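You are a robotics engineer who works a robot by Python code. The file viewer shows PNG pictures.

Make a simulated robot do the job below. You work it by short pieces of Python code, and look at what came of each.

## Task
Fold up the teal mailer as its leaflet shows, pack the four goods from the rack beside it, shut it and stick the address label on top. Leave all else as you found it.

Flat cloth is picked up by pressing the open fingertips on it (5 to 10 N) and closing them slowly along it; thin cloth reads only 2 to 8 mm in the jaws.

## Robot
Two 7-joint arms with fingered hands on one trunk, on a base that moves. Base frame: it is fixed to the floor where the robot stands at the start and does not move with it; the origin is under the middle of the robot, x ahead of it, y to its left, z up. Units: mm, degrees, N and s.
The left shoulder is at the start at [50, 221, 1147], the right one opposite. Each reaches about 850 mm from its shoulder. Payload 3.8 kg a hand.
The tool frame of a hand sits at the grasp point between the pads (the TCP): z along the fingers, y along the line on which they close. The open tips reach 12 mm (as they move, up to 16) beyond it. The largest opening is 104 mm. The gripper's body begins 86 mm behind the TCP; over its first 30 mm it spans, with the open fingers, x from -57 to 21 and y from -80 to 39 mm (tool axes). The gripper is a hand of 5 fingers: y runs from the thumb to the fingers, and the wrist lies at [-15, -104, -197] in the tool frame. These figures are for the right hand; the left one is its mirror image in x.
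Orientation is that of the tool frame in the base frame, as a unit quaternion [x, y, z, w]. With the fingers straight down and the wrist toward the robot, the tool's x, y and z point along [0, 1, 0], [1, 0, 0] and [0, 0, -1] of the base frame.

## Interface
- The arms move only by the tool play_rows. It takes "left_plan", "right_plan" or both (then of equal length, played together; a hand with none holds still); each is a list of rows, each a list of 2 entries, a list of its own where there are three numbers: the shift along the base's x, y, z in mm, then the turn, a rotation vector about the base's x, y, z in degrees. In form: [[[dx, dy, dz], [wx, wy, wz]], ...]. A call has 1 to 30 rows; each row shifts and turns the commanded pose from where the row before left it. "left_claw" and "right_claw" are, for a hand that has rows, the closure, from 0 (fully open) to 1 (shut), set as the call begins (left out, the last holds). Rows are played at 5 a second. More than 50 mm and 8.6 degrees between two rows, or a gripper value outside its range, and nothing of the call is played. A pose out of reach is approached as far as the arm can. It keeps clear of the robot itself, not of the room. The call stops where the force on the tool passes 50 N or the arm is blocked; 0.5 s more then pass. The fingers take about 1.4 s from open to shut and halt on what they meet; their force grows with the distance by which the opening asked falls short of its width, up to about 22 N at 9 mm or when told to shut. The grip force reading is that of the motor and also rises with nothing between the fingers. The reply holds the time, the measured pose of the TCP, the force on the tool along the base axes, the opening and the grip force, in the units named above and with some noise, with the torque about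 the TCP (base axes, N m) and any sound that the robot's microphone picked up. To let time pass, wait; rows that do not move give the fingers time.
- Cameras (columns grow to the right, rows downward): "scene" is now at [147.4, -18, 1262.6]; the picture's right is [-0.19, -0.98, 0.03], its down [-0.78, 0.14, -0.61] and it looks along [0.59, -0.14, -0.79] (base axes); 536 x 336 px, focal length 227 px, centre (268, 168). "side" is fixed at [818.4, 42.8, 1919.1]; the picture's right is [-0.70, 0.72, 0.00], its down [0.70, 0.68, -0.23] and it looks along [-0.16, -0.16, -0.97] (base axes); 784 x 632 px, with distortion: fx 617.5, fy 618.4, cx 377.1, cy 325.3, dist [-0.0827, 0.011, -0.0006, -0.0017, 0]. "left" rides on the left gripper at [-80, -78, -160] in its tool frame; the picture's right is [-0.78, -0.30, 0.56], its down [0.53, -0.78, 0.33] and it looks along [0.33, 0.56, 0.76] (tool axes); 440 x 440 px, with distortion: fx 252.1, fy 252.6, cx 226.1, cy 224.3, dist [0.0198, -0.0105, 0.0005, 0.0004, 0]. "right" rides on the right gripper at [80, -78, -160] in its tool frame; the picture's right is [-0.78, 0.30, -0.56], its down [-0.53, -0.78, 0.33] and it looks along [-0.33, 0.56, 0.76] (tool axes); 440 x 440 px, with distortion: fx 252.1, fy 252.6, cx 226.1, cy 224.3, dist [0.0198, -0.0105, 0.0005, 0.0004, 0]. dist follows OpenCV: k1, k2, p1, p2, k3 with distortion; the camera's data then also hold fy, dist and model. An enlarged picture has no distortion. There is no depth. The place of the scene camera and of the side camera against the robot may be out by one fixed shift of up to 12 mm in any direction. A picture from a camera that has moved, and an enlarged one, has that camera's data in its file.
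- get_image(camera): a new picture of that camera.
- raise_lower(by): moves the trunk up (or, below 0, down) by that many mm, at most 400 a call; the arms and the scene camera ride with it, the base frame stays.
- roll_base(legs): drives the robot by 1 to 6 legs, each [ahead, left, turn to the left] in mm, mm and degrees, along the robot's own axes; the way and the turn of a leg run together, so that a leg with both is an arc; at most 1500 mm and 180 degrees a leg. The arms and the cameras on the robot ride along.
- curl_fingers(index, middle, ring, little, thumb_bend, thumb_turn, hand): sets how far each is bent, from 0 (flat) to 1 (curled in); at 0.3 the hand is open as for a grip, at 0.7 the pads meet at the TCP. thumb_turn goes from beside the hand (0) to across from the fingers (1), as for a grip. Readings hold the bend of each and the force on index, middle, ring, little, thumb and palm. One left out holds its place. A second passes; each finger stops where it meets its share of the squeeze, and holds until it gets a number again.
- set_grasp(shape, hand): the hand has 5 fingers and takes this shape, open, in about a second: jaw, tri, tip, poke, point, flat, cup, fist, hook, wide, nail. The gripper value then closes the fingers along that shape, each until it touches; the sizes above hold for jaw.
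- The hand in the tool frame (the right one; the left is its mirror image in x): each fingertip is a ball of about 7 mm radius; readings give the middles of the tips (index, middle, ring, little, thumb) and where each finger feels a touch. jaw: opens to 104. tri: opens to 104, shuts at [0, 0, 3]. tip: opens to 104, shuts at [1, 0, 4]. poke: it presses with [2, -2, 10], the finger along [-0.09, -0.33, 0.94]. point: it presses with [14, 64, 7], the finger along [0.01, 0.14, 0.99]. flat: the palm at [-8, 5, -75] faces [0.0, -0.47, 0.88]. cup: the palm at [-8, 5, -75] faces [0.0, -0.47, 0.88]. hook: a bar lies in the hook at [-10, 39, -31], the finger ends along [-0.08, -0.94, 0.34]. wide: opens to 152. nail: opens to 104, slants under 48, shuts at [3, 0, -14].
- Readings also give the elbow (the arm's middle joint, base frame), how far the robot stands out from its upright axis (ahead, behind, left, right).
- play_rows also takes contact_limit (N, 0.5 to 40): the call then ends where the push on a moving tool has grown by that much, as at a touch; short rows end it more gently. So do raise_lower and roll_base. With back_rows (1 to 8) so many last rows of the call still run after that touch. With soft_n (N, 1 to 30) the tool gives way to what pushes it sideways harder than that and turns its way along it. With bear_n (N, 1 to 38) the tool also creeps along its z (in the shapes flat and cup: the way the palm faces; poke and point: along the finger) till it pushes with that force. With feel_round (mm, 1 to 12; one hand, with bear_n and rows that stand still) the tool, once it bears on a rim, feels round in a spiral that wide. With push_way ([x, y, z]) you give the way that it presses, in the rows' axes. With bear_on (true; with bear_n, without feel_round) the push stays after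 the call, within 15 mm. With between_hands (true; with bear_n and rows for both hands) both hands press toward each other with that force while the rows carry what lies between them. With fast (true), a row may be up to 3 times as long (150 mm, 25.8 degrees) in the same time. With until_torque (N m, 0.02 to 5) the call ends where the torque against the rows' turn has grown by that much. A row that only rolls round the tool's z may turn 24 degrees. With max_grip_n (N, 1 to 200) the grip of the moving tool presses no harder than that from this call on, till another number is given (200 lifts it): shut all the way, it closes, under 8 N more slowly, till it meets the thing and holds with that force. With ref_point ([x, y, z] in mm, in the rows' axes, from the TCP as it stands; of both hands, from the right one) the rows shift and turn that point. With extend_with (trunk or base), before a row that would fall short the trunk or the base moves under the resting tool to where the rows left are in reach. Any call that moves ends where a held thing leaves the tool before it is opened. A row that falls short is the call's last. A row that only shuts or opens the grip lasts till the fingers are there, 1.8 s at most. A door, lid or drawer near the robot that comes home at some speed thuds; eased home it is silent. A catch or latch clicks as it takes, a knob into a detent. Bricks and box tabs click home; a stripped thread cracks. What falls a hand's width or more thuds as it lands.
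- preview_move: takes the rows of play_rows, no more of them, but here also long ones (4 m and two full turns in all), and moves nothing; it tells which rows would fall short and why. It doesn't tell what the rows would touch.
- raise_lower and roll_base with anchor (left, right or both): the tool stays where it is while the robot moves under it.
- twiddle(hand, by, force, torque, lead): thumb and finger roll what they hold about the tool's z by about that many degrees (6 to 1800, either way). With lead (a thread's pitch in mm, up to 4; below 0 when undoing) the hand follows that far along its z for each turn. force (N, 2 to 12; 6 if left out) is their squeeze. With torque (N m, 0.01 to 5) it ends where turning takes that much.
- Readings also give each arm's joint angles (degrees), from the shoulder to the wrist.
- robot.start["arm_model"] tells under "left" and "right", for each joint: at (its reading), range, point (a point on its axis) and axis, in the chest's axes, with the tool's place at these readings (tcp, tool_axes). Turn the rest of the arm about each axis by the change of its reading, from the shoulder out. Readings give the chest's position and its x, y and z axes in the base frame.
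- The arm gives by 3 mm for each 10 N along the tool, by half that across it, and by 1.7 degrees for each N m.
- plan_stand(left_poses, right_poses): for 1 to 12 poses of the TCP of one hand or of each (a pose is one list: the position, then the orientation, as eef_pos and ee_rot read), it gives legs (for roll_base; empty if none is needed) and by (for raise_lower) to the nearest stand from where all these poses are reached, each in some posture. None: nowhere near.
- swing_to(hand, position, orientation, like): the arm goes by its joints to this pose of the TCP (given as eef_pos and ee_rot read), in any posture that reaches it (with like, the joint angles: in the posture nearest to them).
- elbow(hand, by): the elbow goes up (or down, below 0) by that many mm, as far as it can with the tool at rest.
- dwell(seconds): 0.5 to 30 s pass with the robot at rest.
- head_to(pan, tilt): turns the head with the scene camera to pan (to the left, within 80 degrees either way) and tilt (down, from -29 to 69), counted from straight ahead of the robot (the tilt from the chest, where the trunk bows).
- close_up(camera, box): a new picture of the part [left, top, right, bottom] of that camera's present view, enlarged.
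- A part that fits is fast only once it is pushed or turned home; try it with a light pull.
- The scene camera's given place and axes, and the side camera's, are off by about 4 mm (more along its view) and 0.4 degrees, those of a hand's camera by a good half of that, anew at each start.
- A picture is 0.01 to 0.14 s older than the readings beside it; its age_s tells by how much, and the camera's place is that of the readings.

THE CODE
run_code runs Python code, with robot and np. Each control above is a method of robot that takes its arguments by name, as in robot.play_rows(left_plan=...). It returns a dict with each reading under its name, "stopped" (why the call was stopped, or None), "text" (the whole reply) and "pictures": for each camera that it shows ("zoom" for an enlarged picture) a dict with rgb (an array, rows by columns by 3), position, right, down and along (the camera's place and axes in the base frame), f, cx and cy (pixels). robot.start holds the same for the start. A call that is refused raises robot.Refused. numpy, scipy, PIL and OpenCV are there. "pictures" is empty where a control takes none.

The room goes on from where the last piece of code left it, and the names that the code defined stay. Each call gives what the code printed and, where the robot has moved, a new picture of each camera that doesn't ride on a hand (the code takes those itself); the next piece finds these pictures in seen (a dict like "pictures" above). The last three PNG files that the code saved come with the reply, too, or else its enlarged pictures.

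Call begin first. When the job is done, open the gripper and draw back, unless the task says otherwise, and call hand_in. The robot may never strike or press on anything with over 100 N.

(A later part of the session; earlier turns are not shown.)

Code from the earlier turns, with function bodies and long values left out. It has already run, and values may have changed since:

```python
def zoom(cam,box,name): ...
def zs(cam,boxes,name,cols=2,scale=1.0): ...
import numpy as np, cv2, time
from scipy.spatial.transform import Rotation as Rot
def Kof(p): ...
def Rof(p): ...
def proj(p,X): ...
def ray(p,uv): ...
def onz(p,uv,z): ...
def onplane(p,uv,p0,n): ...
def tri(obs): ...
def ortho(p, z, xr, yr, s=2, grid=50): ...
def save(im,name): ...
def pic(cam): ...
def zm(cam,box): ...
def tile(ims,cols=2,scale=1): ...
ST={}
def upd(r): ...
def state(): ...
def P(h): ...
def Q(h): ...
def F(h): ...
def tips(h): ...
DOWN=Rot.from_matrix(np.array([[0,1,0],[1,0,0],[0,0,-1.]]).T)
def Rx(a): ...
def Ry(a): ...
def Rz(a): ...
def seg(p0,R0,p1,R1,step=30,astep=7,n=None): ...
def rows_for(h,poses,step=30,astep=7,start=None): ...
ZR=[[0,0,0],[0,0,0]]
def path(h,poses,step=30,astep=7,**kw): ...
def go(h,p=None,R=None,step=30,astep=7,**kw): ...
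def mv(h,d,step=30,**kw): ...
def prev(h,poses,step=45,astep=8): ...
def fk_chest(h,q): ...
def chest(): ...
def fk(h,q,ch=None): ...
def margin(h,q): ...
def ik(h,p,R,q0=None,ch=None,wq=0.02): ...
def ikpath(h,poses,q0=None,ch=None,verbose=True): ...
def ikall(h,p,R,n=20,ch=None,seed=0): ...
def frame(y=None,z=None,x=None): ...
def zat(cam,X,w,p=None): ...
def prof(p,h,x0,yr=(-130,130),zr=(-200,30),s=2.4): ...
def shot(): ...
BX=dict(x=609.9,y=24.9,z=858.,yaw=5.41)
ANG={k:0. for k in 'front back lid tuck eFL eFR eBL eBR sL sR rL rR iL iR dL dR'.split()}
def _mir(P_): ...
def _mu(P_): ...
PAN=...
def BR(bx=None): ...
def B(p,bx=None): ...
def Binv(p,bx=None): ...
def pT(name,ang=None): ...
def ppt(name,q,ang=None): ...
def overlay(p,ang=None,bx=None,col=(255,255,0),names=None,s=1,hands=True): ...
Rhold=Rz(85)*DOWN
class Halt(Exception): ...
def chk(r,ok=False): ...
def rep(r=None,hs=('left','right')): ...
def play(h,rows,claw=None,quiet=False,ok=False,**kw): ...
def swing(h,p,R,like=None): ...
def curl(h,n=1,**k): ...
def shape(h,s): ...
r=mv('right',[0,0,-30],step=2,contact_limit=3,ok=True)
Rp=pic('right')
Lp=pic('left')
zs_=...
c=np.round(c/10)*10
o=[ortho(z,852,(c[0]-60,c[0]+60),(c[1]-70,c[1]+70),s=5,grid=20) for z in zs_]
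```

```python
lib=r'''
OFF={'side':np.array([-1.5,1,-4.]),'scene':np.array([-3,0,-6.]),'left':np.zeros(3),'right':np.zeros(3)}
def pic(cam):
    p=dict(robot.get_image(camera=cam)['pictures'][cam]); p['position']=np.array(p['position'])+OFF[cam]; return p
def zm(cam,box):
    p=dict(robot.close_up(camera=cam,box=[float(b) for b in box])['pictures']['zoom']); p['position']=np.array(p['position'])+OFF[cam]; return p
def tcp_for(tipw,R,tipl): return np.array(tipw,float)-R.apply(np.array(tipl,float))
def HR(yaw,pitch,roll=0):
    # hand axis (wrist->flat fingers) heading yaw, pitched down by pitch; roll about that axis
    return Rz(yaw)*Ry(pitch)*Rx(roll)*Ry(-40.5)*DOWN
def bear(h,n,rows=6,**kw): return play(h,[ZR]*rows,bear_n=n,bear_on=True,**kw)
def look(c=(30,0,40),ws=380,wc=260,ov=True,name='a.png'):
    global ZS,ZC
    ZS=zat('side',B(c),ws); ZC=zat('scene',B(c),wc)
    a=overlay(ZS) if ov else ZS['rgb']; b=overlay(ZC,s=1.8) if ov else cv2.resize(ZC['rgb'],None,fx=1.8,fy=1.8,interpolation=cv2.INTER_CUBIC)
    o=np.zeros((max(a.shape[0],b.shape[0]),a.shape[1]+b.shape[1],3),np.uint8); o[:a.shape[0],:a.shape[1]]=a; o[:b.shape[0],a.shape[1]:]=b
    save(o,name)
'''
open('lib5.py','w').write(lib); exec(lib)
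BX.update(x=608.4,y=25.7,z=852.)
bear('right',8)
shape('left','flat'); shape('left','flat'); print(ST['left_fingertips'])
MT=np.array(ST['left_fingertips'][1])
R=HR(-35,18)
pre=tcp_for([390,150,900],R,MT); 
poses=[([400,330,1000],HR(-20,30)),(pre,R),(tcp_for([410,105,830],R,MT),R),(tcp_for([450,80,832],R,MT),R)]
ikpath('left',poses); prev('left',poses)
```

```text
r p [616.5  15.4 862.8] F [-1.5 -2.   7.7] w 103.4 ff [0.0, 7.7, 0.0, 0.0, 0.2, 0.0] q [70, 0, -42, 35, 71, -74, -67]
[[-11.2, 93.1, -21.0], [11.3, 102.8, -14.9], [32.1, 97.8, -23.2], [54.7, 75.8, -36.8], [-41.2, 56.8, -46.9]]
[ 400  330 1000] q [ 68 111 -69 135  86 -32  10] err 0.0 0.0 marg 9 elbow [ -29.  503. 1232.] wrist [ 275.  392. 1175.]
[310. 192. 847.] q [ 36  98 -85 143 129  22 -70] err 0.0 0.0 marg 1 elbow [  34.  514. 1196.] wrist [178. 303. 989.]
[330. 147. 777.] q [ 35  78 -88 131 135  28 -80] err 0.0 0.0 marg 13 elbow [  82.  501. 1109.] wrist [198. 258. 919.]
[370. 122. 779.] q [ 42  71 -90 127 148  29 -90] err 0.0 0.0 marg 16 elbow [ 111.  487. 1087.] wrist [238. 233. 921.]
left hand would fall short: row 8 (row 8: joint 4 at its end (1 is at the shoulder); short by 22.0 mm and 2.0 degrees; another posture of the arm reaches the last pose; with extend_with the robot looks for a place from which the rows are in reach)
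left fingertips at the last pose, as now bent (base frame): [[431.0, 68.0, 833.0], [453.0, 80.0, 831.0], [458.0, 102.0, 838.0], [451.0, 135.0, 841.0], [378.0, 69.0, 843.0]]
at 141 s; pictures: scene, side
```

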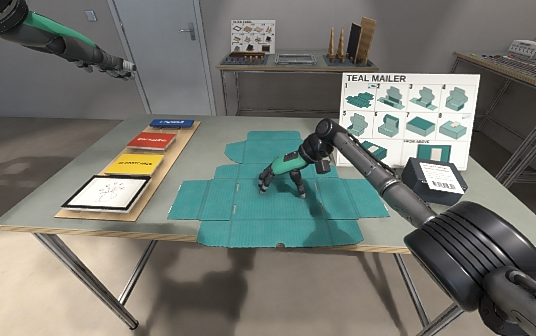

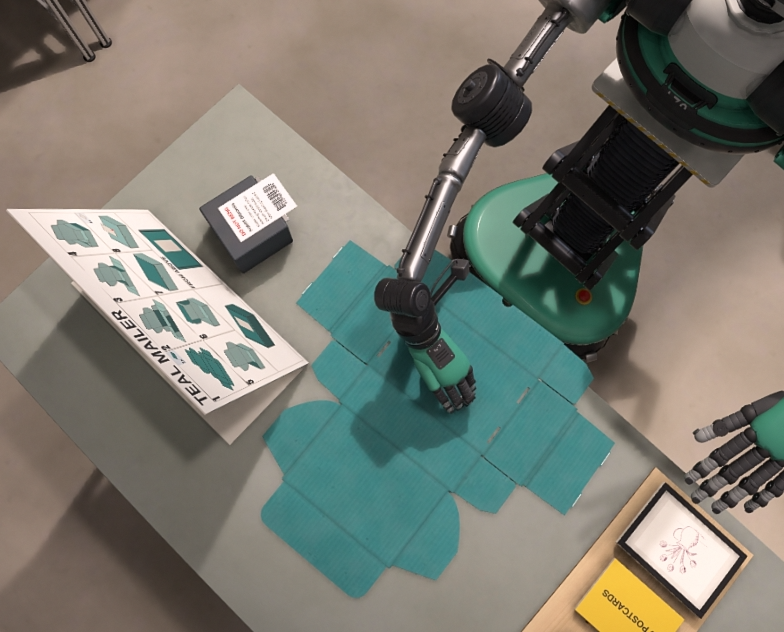

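```python
ax=Q('right').apply([1,0,0])
Rn=Rot.from_rotvec(ax*np.radians(1.3))*Q('right'); print(Rn.apply([0,-60,0]))
if Rn.apply([0,-60,0])[2]>0: ax=-ax
play('right',[[[0,0,0],(ax*0.7).tolist()]]*2+[ZR]*4,bear_n=8,bear_on=True)
R=HR(-45,18)
poses=[([400,370,1000],HR(-35,30)),(tcp_for([400,170,880],R,MT),R),(tcp_for([408,120,828],R,MT),R),(tcp_for([446,82,830],R,MT),R)]
ikpath('left',poses); prev('left',poses)
```

```text
[ -5.2 -59.8   0. ]
r p [616.   16.8 863.4] F [0.7 0.9 7.1] w 99.2 ff [0.0, 4.2, 0.0, 0.1, 3.2, 0.0] q [69, 0, -42, 36, 72, -74, -67]
[ 400  370 1000] q [ 80 110 -80 122 117 -41 -34] err 0.0 0.0 marg 22 elbow [ -29.  506. 1210.] wrist [ 295.  462. 1175.]
[329. 225. 827.] q [ 46  97 -90 131  64   9  -7] err 0.0 0.0 marg 13 elbow [  33.  515. 1191.] wrist [218. 357. 969.]
[337. 175. 775.] q [ 48  83 -98 125 108  14 -54] err 0.0 0.0 marg 19 elbow [  80.  508. 1134.] wrist [226. 307. 917.]
[375. 137. 777.] q [  62   73 -107  122  133   16  -74] err 0.0 0.0 marg 22 elbow [ 126.  493. 1117.] wrist [264. 269. 919.]
every row is in reach
left fingertips at the last pose, as now bent (base frame): [[423.0, 74.0, 831.0], [447.0, 81.0, 829.0], [456.0, 102.0, 836.0], [455.0, 136.0, 840.0], [372.0, 84.0, 841.0]]
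at 142 s; pictures: scene, side
```

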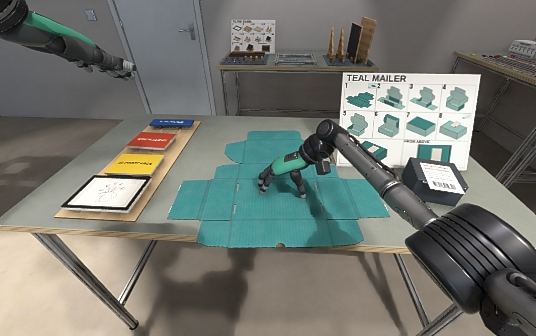

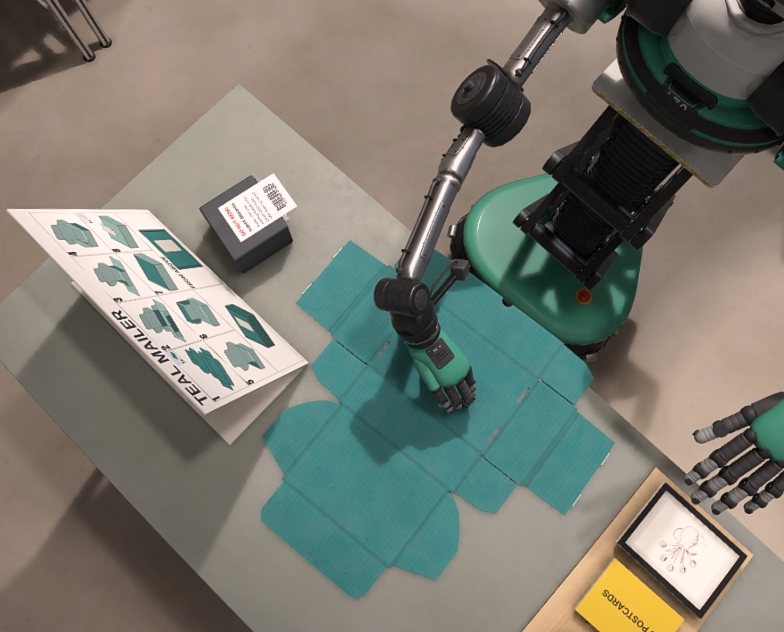

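```python
path('left',poses[:3])
go('left',tcp_for([443,75,830],R,MT),R,step=8,contact_limit=3)
print(tips('left')); rep()
look()
```

```text
l p [335.5 171.7 775.5] F [-0.4 -0.1 -0.1] w 0.0 ff [0.1, 0.1, 0.1, 0.0, 0.0, 0.1] q [-30, 13, 10, 126, 66, -54, -62]
l p [374.2 134.7 777.5] F [-0.7  0.3 -0.6] w 0.0 ff [0.0, 0.0, 1.1, 0.0, 0.0, 0.1] q [-22, 15, 2, 122, 58, -51, -53]
[[421.5  71.8 832.6]
 [445.4  79.7 830.7]
 [453.9 100.2 835.6]
 [452.8 134.9 838.8]
 [369.6  81.3 842.7]]
l p [374.2 134.7 777.5] F [-0.7  0.3 -0.6] w 0.0 ff [0.0, 0.0, 1.1, 0.0, 0.0, 0.1] q [-22, 15, 2, 122, 58, -51, -53]
r p [616.   15.8 862.4] F [-0.2 -0.6  7.8] w 94.0 ff [0.1, 2.2, 0.0, 0.0, 5.6, 0.0] q [69, 0, -42, 35, 71, -74, -67]
at 150 s; pictures: scene, side, a.png
```

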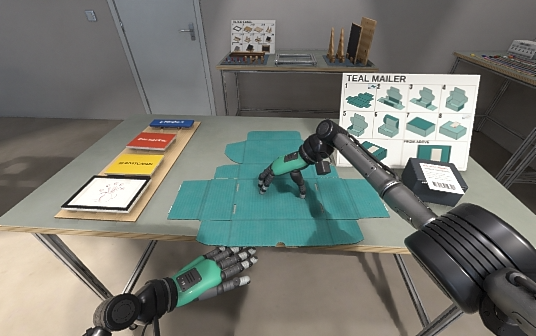

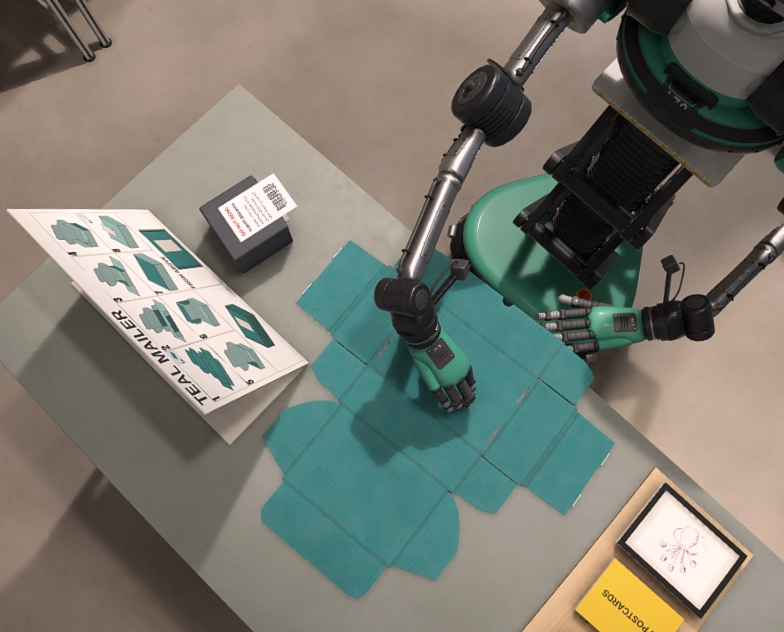

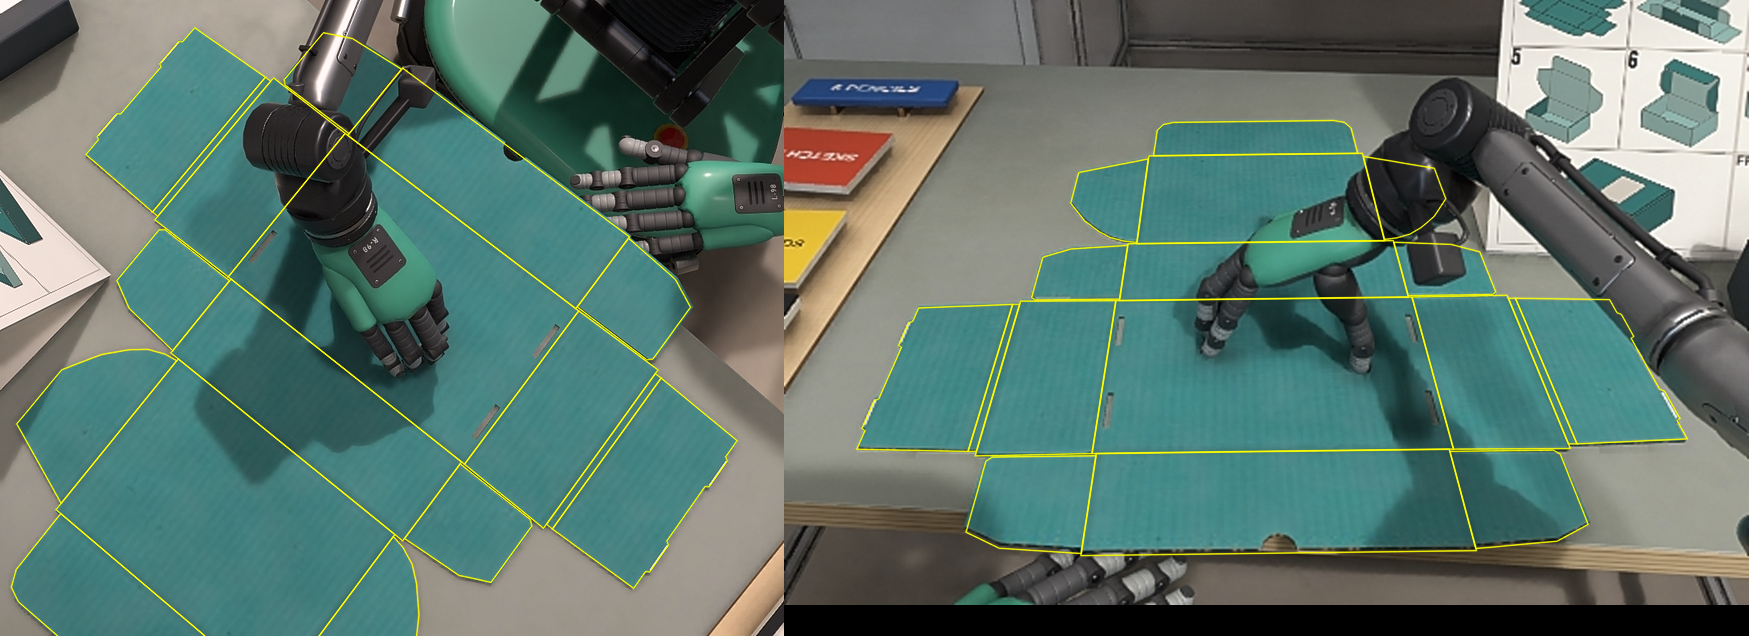

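```python
def touchw(h):
    t=ST.get(h+'_touch'); return t
print(touchw('left'))
def tipgo(h,k,X,R=None,**kw):
    R=Q(h) if R is None else R
    return go(h,tcp_for(X,R,ST[h+'_fingertips'][k]),R,**kw)
def hold(h,n=3):
    r=play(h,[ZR]*n,quiet=True,ok=True); return r
for X in ([443,78,845],[444,78,862],[452,78,878]):
    go('left',tcp_for(X,R,MT),R,step=6,quiet=True); r=hold('left'); rep(r); print(Binv(tips('left')))
look()
```

```text
[None, None, [34.4, 78.9, -51.4], None, None]
l p [370.1 133.3 791.9] F [-1.   0.5 -2.9] w 0.0 ff [0.1, 0.1, 0.0, 2.7, 0.0, 0.0] q [-22, 15, 2, 125, 57, -52, -50]
r p [616.3  15.9 862.9] F [-0.1 -1.6  8.3] w 93.6 ff [0.1, 3.3, 0.0, 0.0, 4.9, 0.0] q [69, 0, -42, 35, 71, -74, -67]
[[-185.5   62.9   -4.7]
 [-161.    68.7   -6.8]
 [-150.8   88.9   -1.5]
 [-148.6  122.4    2.8]
 [-236.3   77.2    5.4]]
l p [372.9 131.8 808.3] F [-1.   0.7 -3. ] w 0.0 ff [0.0, 0.1, 3.6, 0.1, 0.1, 0.0] q [-21, 16, 2, 128, 55, -54, -48]
r p [616.2  17.  865.2] F [0.4 0.2 8.8] w 95.7 ff [0.0, 1.5, 0.0, 0.1, 6.7, 0.1] q [69, 0, -42, 36, 71, -74, -67]
[[-183.5   58.9   12.1]
 [-159.    64.6    9. ]
 [-146.5   85.2   20.2]
 [-147.9  118.7   15.4]
 [-234.4   74.7   21.1]]
l p [382.6 132.6 823.8] F [-1.5 -0.1 -4.6] w 0.0 ff [0.1, 0.0, 2.9, 1.0, 0.1, 0.1] q [-19, 16, 2, 129, 54, -56, -45]
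r p [616.2  17.8 866.6] F [2.7 1.5 9.1] w 95.4 ff [0.0, 1.9, 0.0, 0.0, 7.8, 0.0] q [69, 0, -42, 36, 71, -74, -67]
[[-173.5   59.2   27.9]
 [-149.    65.    24.9]
 [-137.3   86.    33.9]
 [-136.6  120.3   34.3]
 [-224.5   74.6   36.7]]
at 160 s; pictures: scene, side, a.png
```

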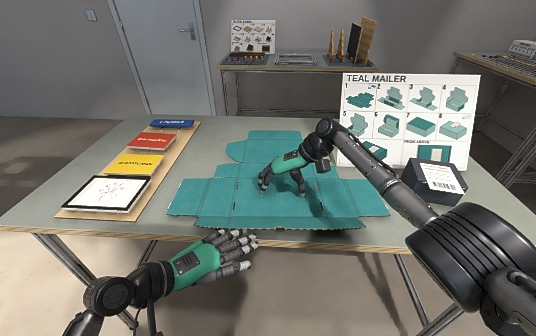

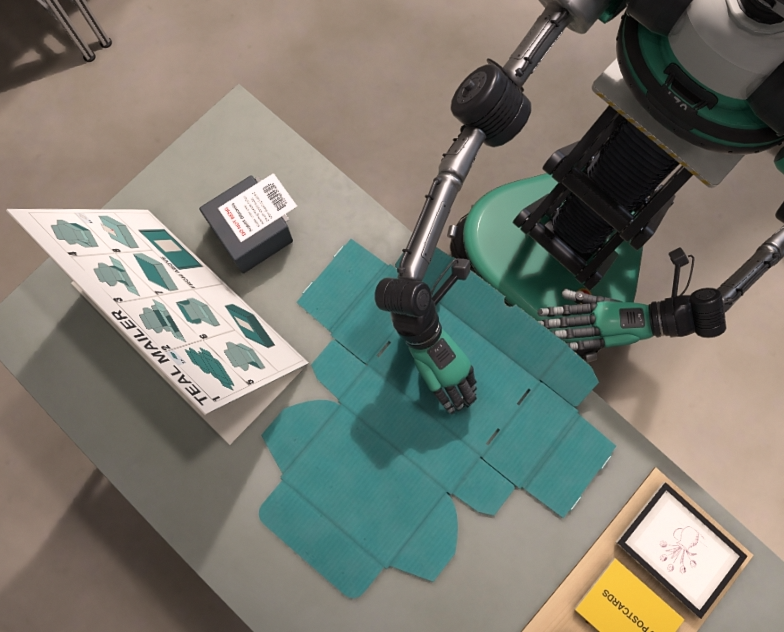

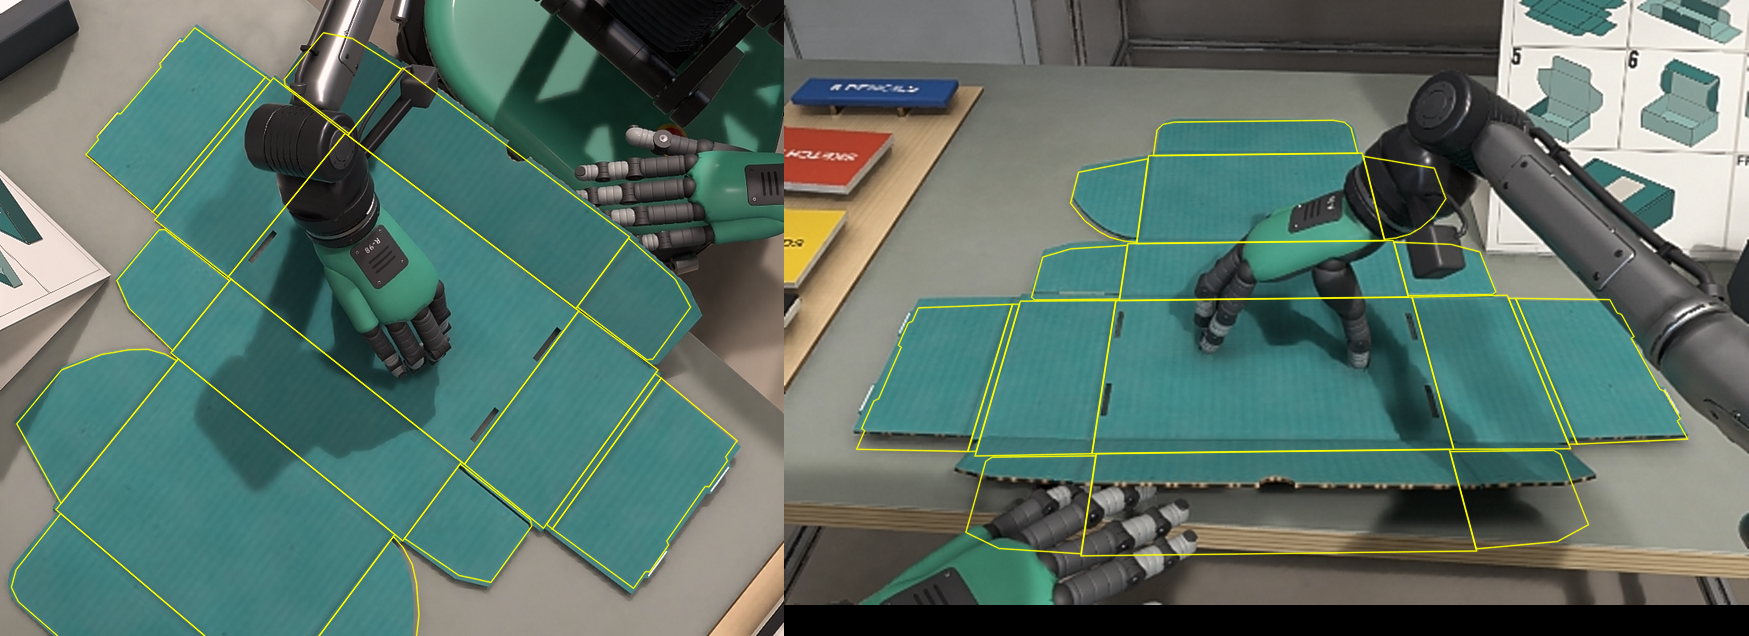

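```python
bear('right',15)
def fw(th,r=62,v=70,d=9):
    t=np.radians(th); return B([-82.5-r*np.cos(t)-d*np.sin(t),v,r*np.sin(t)-d*np.cos(t)])
RT=np.array([33.5,96.7,-24.5])
for th in (45,60,75,90):
    Rr=HR(-45+ (th-30)/60*20,18)
    go('left',tcp_for(fw(th,r=60,v=85),Rr,RT),Rr,step=6,astep=3,quiet=True); r=hold('left'); print(th); rep(r); print(Binv(tips('left'))[1:4].tolist())
ANG['front']=90
look()
```

```text
r p [616.3  17.  862.4] F [ 1.6 -0.5 13.7] w 93.7 ff [0.1, 5.4, 0.0, 0.0, 8.5, 0.0] q [69, 0, -41, 35, 71, -74, -68]
45
l p [385.6 123.2 828.1] F [-4.3  0.6 -1.7] w 96.1 ff [0.0, 0.0, 0.0, 3.7, 0.0, 0.1] q [-20, 12, 1, 131, 47, -54, -40]
r p [616.2  16.7 862.5] F [ 2.4 -1.4 15.8] w 94.3 ff [0.0, 6.2, 0.0, 0.0, 9.2, 0.0] q [69, 0, -41, 34, 71, -74, -68]
[[-142.15350818760558, 62.18554429409802, 29.994769761113044], [-133.80191619157932, 83.21583188197067, 36.5855144157997], [-133.9670346111781, 115.80370263687016, 45.16067712967719]]
60
l p [395.8 119.5 840.3] F [-2.9  0.5 -4.6] w 96.1 ff [0.1, 0.0, 4.5, 0.0, 0.0, 0.1] q [-18, 13, -2, 133, 37, -54, -29]
r p [616.7  17.7 863.5] F [ 3.3  2.5 13.9] w 94.3 ff [0.1, 3.8, 0.0, 0.0, 10.6, 0.0] q [69, 0, -42, 35, 71, -74, -68]
[[-126.74615057945627, 63.75779154202289, 40.64644022241429], [-119.99027617268626, 85.0827002606149, 45.27422901876934], [-124.75370312483778, 119.26018410851646, 50.27216474244005]]
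75
l p [410.  109.3 848.4] F [-3.3  0.8 -2. ] w 96.1 ff [0.0, 0.1, 3.1, 0.0, 0.1, 0.0] q [-16, 13, -7, 133, 27, -52, -19]
r p [615.8  19.  861.7] F [ 1.9  2.7 13.9] w 94.3 ff [0.0, 4.9, 0.0, 0.1, 9.5, 0.0] q [69, 0, -41, 34, 71, -74, -68]
[[-110.1322626379574, 58.97982278392311, 49.5712698288911], [-105.57639268405626, 82.08444863780555, 60.24508419467656], [-112.02627854928646, 113.23678314913215, 59.705615178037526]]
90
l p [421.9 107.5 856.5] F [-3.  -0.6  0.2] w 96.1 ff [0.1, 0.0, 3.1, 0.0, 0.0, 0.0] q [-14, 13, -10, 133, 18, -52, -10]
r p [616.1  18.  862.7] F [ 2.8  1.1 14. ] w 94.0 ff [0.1, 5.0, 0.0, 0.0, 9.2, 0.0] q [69, 0, -41, 35, 71, -74, -68]
[[-95.18421226156586, 63.38653087692335, 58.08844868515518], [-91.1769665675143, 88.11221790447878, 67.09080298627451], [-101.94048311385691, 117.27507499945123, 68.11279986240571]]
at 172 s; pictures: scene, side, a.png
```

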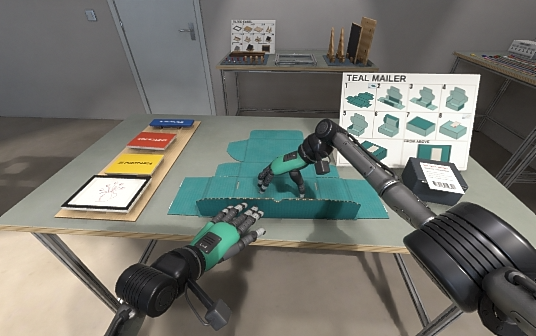

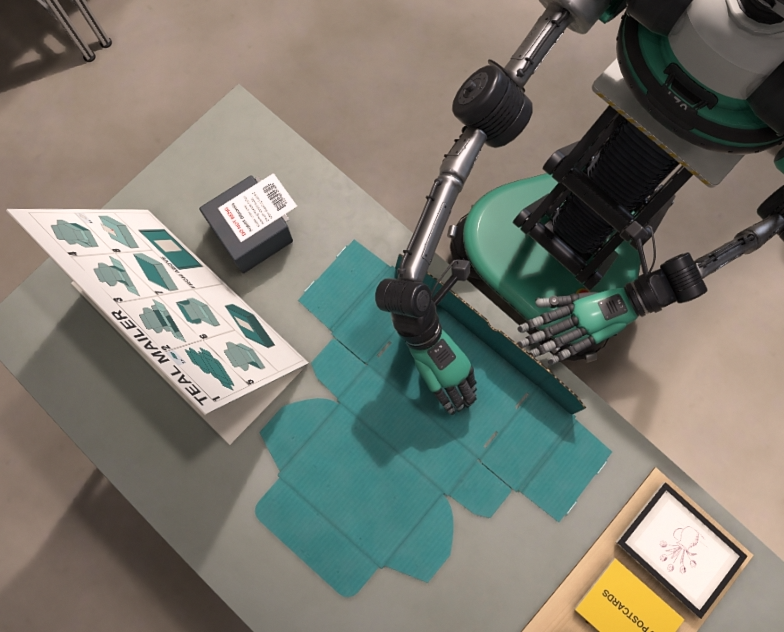

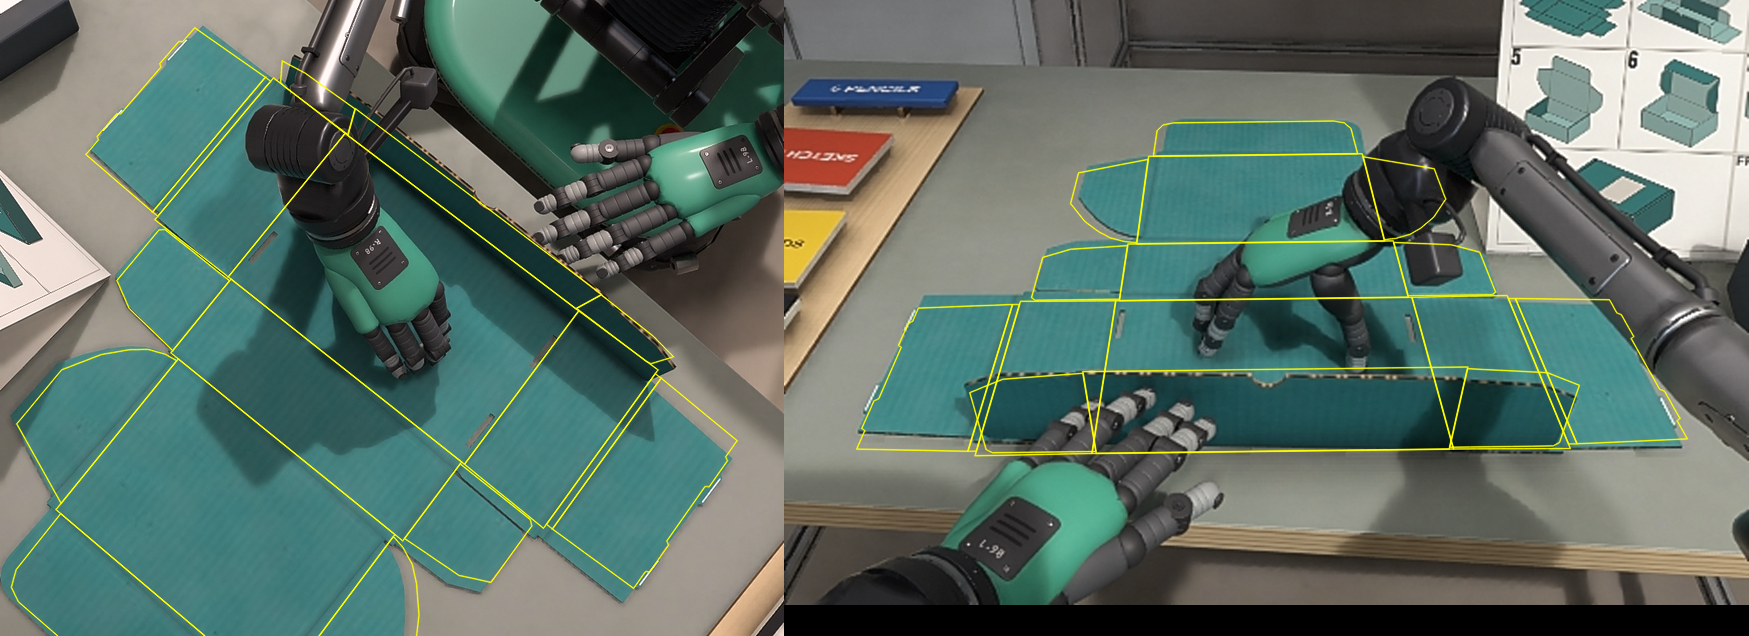

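```python
lib=r'''
from scipy.optimize import minimize
from scipy import ndimage as ndi
def classes(rgb):
    f=cv2.GaussianBlur(rgb,(0,0),0.7).astype(float); r,g,b=f[...,0],f[...,1],f[...,2]
    teal=(g>1.22*r+2)&(b>0.90*g)&(b<1.2*g)&(g>14)
    tab=(~teal)&(r>0.85*g)&(f.sum(2)>250)&(r>=b-2)
    return teal,tab
def render(p,ang,bx,names=None):
    m=np.zeros(p['rgb'].shape[:2],np.uint8)
    for n in (names or PAN):
        uv=proj(p,B(ppt(n,PAN[n][3],ang),bx))
        if (uv>-5e3).all(): cv2.fillPoly(m,[np.round(uv*16).astype(np.int32)],255,cv2.LINE_AA,4)
    return m
def fit(ps,keys,set_=True,scale=None):
    data=[]
    for p in ps:
        t,b=classes(p['rgb']); w=cv2.GaussianBlur(t.astype(np.float32)-b.astype(np.float32),(0,0),1.2); data.append((p,w))
    def un(x):
        a=dict(ANG); bx=dict(BX)
        for k,v in zip(keys,x):
            if k in bx: bx[k]+=v*(0.3 if k=='yaw' else 1)
            else: a[k]+=v
        return a,bx
    def c(x):
        a,bx=un(x); return -sum((render(p,a,bx)*w).sum() for p,w in data)/255e3
    x=np.zeros(len(keys)); best=c(x)
    for st in (8,4,2,1,.5):
        for it in range(12):
            imp=False
            for i in range(len(keys)):
                for sg in (1,-1):
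                    y=x.copy(); y[i]+=sg*st; v=c(y)
                    if v<best-1e-3: x,best,imp=y,v,True; break
            if not imp: break
    a,bx=un(x)
    if set_: ANG.update(a); BX.update(bx)
    print('fit',{k:round(bx[k] if k in bx else a[k],1) for k in keys})
def escan(ps,key,panel,pts,rng,set_=True):
    # edge strength along a polyline of a panel against one crease angle
    sc=[]; G=[]
    for p in ps:
        f=cv2.GaussianBlur(p['rgb'],(0,0),1.0).astype(np.float32)
        g=np.sqrt(cv2.Sobel(f,cv2.CV_32F,1,0)**2+cv2.Sobel(f,cv2.CV_32F,0,1)**2).sum(2); G.append(np.minimum(g,150))
    pts=np.array(pts,float); q=np.vstack([np.linspace(pts[i],pts[i+1],40) for i in range(len(pts)-1)]); q=np.c_[q,np.full(len(q),-0.8)]
    A=np.arange(rng[0],rng[1],0.5)
    for a in A:
        an=dict(ANG); an[key]=a; W=B(ppt(panel,q,an))
        sc.append([ndi.map_coordinates(g,proj(p,W).T[::-1],order=1).mean() for p,g in zip(ps,G)])
    sc=np.array(sc); best=A[sc.sum(1).argmax()]
    print(key,'edge fit',best,'per camera',A[sc.argmax(0)],sc.max(0))
    if set_: ANG[key]=float(best)
    return best
def grab(c=(30,0,40),ws=380,wc=260):
    global ZS,ZC
    ZS=zat('side',B(c),ws); ZC=zat('scene',B(c),wc); return [ZS,ZC]
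def show(ov=True,name='a.png'):
    a=overlay(ZS) if ov else ZS['rgb']; b=overlay(ZC,s=1.8) if ov else cv2.resize(ZC['rgb'],None,fx=1.8,fy=1.8,interpolation=cv2.INTER_CUBIC)
    o=np.zeros((max(a.shape[0],b.shape[0]),a.shape[1]+b.shape[1],3),np.uint8); o[:a.shape[0],:a.shape[1]]=a; o[:b.shape[0],a.shape[1]:]=b
    save(o,name)
'''
open('lib6.py','w').write(lib); exec(lib)
ps=grab(); fit(ps,['x','y','yaw']); escan(ps,'front','front',[(-163,-120),(-163,120)],(40,130))
mv('left',[-65,10,0],step=10); upd(robot.dwell(seconds=2))
ps=grab(); t=time.time(); fit(ps,['x','y','yaw','front']); print(time.time()-t); escan(ps,'front','front',[(-163,-120),(-163,120)],(20,100)); show()
```

```text
fit {'x': np.float64(612.4), 'y': np.float64(28.7), 'yaw': np.float64(3.3)}
front edge fit 85.5 per camera [85.5 83.5] [147.8 141.1]
l p [357.6 116.7 853.4] F [ 0.2 -0.4 -0.5] w 96.1 ff [0.0, 0.1, 0.0, 0.1, 0.1, 0.0] q [-30, 15, -7, 143, 17, -46, -10]
fit {'x': np.float64(612.9), 'y': np.float64(28.7), 'yaw': np.float64(3.3), 'front': np.float64(61.0)}
0.6821064949035645
front edge fit 59.5 per camera [60.  59.5] [136.3 150. ]
at 180 s; pictures: scene, side, a.png
```

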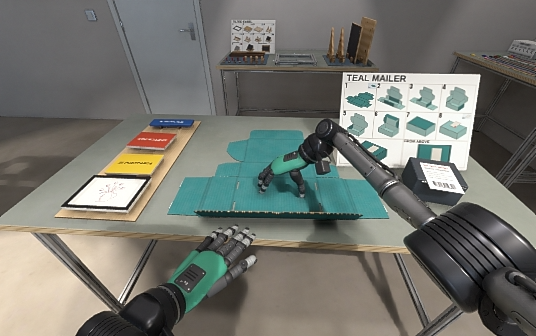

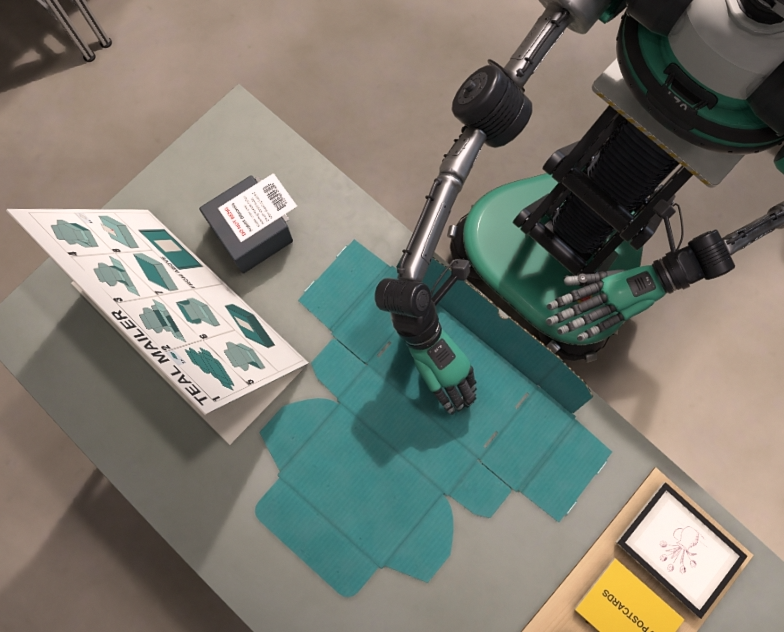

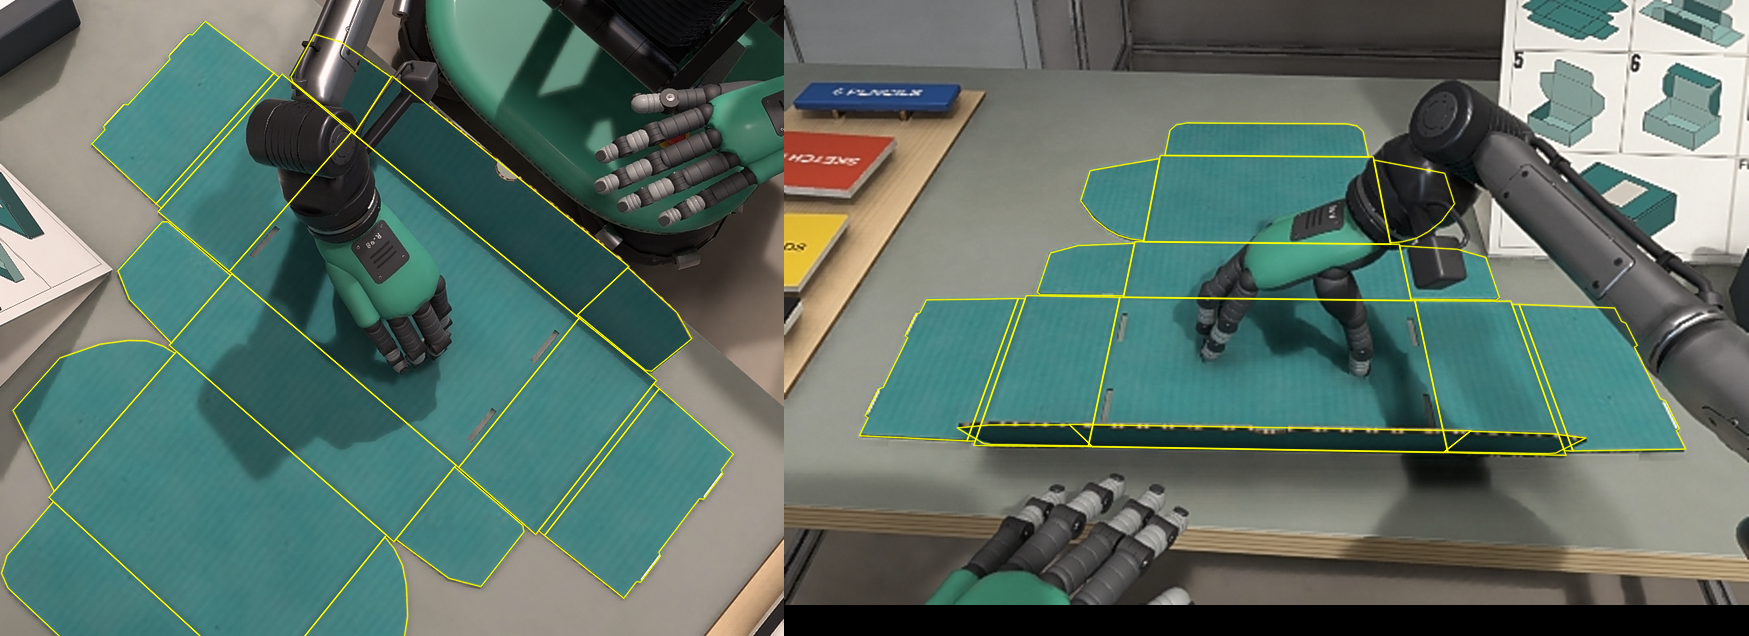

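```python
Rr=HR(-25,22)
MT=np.array(ST['left_fingertips'][1])
go('left',tcp_for(fw(55,r=62,v=15,d=14),Rr,MT),Rr,step=12,astep=3,quiet=True)
path('left',[(tcp_for(fw(th,r=58,v=15,d=9),Rr,MT),Rr) for th in (70,85,100,110,117)],step=6,quiet=True); r=hold('left'); rep(r); print(Binv(tips('left'))[0:4].tolist())
ps=grab(); ANG['front']=115; fit(ps,['x','y','yaw']); escan(ps,'front','front',[(-163,-120),(-163,120)],(80,140)); show(name='b.png')
upd(robot.dwell(seconds=2))
go('left',tcp_for(fw(65,r=62,v=15,d=14),Rr,MT),Rr,step=8,astep=3,quiet=True); upd(robot.dwell(seconds=2))
ps=grab(); escan(ps,'front','front',[(-163,-120),(-163,120)],(60,120)); fit(ps,['x','y','yaw']); show()
```

```text
l p [460.1  67.5 866.1] F [-1.7  1.3  3.2] w 96.1 ff [0.0, 1.2, 4.4, 0.0, 0.0, 0.0] q [0, 13, -19, 126, 11, -60, 1]
r p [616.   17.5 862.7] F [ 2.5  0.3 14.3] w 94.2 ff [0.0, 5.0, 0.0, 0.0, 9.8, 0.1] q [69, 0, -41, 34, 71, -74, -68]
[[-83.8940632558169, -1.420905438808447, 68.96534398809592], [-61.828440160790024, 13.083244132847339, 67.06063334570013], [-58.92521356208534, 35.65959530382811, 73.31999777997999], [-71.7543001626023, 67.04384451483277, 74.17054963494672]]
fit {'x': np.float64(612.9), 'y': np.float64(28.7), 'yaw': np.float64(3.3)}
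front edge fit 113.5 per camera [105.5 114. ] [136.4 135.7]
front edge fit 87.5 per camera [87.5 85.5] [144.3 140.1]
fit {'x': np.float64(612.9), 'y': np.float64(28.7), 'yaw': np.float64(3.3)}
at 196 s; pictures: scene, side, b.png, a.png
```

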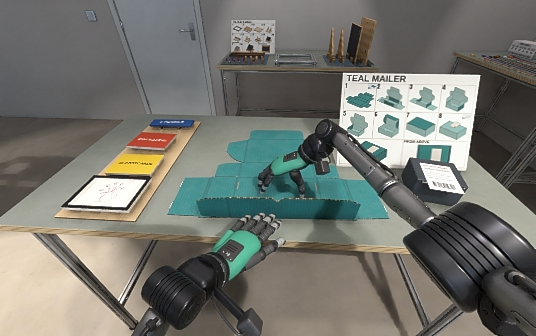

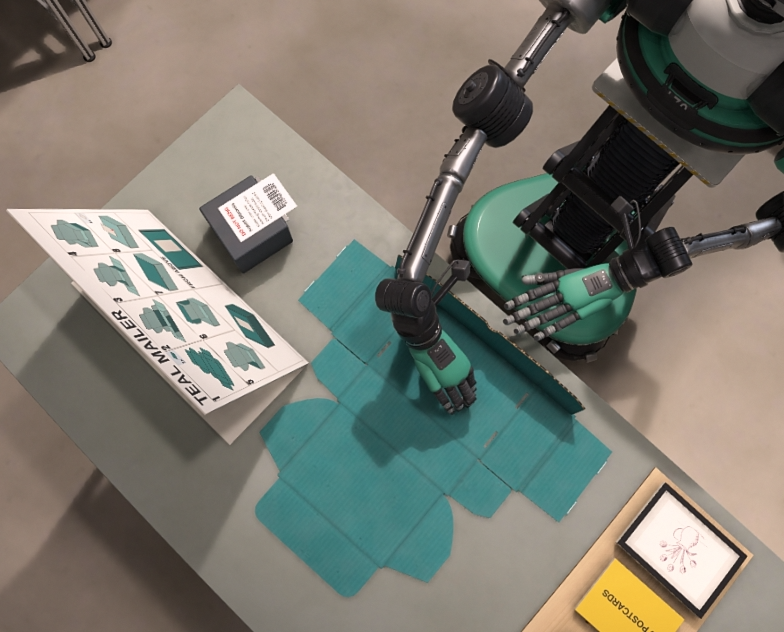

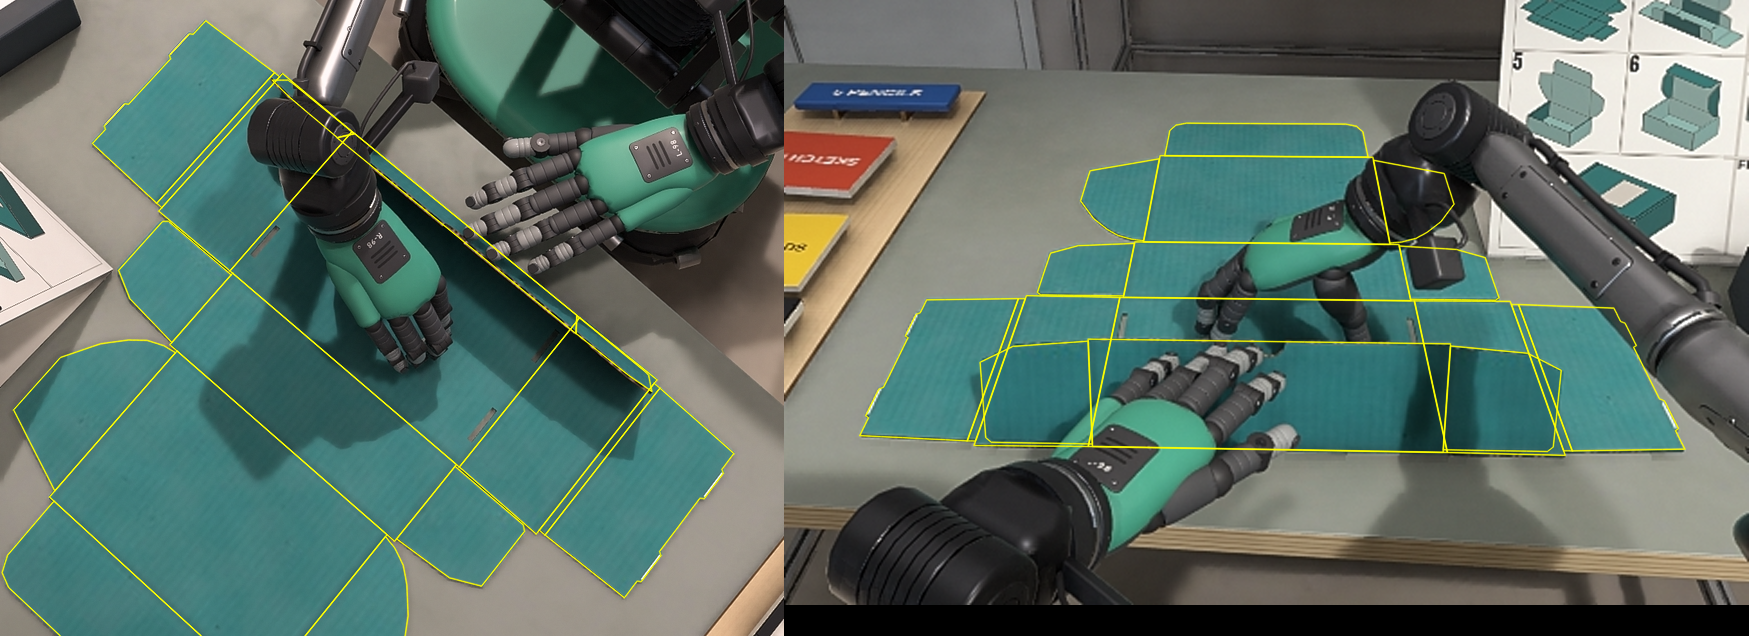

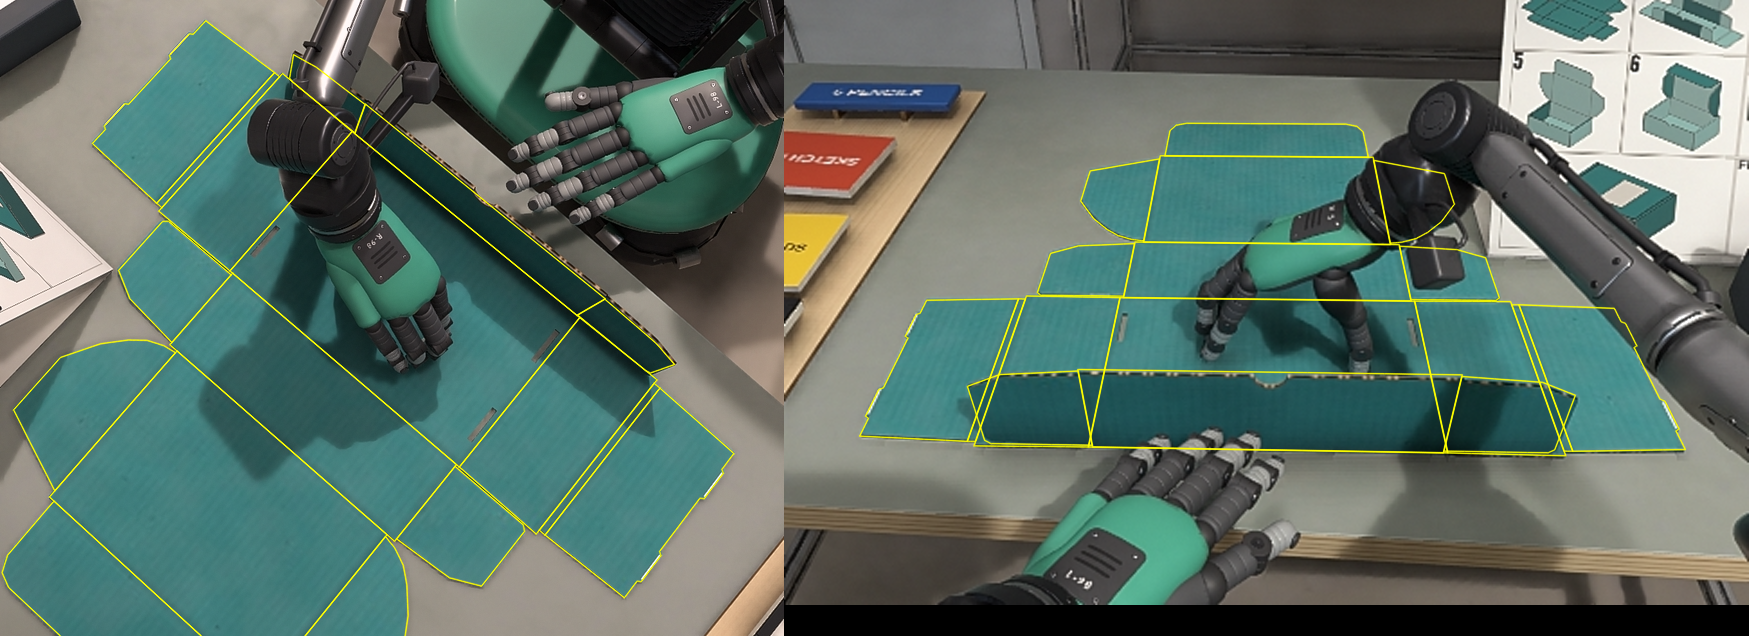

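```python
path('left',[(P('left')+[0,60,110],HR(-35,30)),([450,330,1030],HR(-35,35))])
bear('right',6)
d=np.array([-46,12,0.]); n=10
play('right',[[(d/n).tolist(),[0,0,-0.22]]]*n+[ZR]*2,bear_n=6)
BX['x']-=46; BX['y']+=12; BX['yaw']-=2.2
ps=grab(); fit(ps,['x','y','yaw']); escan(ps,'front','front',[(-163,-120),(-163,120)],(60,120)); show()
```

```text
l p [ 449.4  328.7 1031.1] F [ 0.6  0.7 -1. ] w 96.1 ff [0.0, 0.0, 0.0, 0.1, 0.0, 0.0] q [22, 40, 20, 118, 67, -99, -19]
r p [616.   15.4 864.3] F [1.8 0.9 6.9] w 93.9 ff [0.0, 1.7, 0.1, 0.1, 5.3, 0.1] q [69, 0, -41, 36, 71, -74, -67]
r p [570.8  27.3 862. ] F [ 2.3 -1.2  6.6] w 94.1 ff [0.0, 3.0, 0.1, 0.0, 4.0, 0.0] q [58, 8, -43, 62, 67, -75, -52]
fit {'x': np.float64(612.4), 'y': np.float64(28.2), 'yaw': np.float64(3.4)}
front edge fit 87.5 per camera [87.5 87. ] [121.4 141.8]
at 205 s; pictures: scene, side, a.png
```

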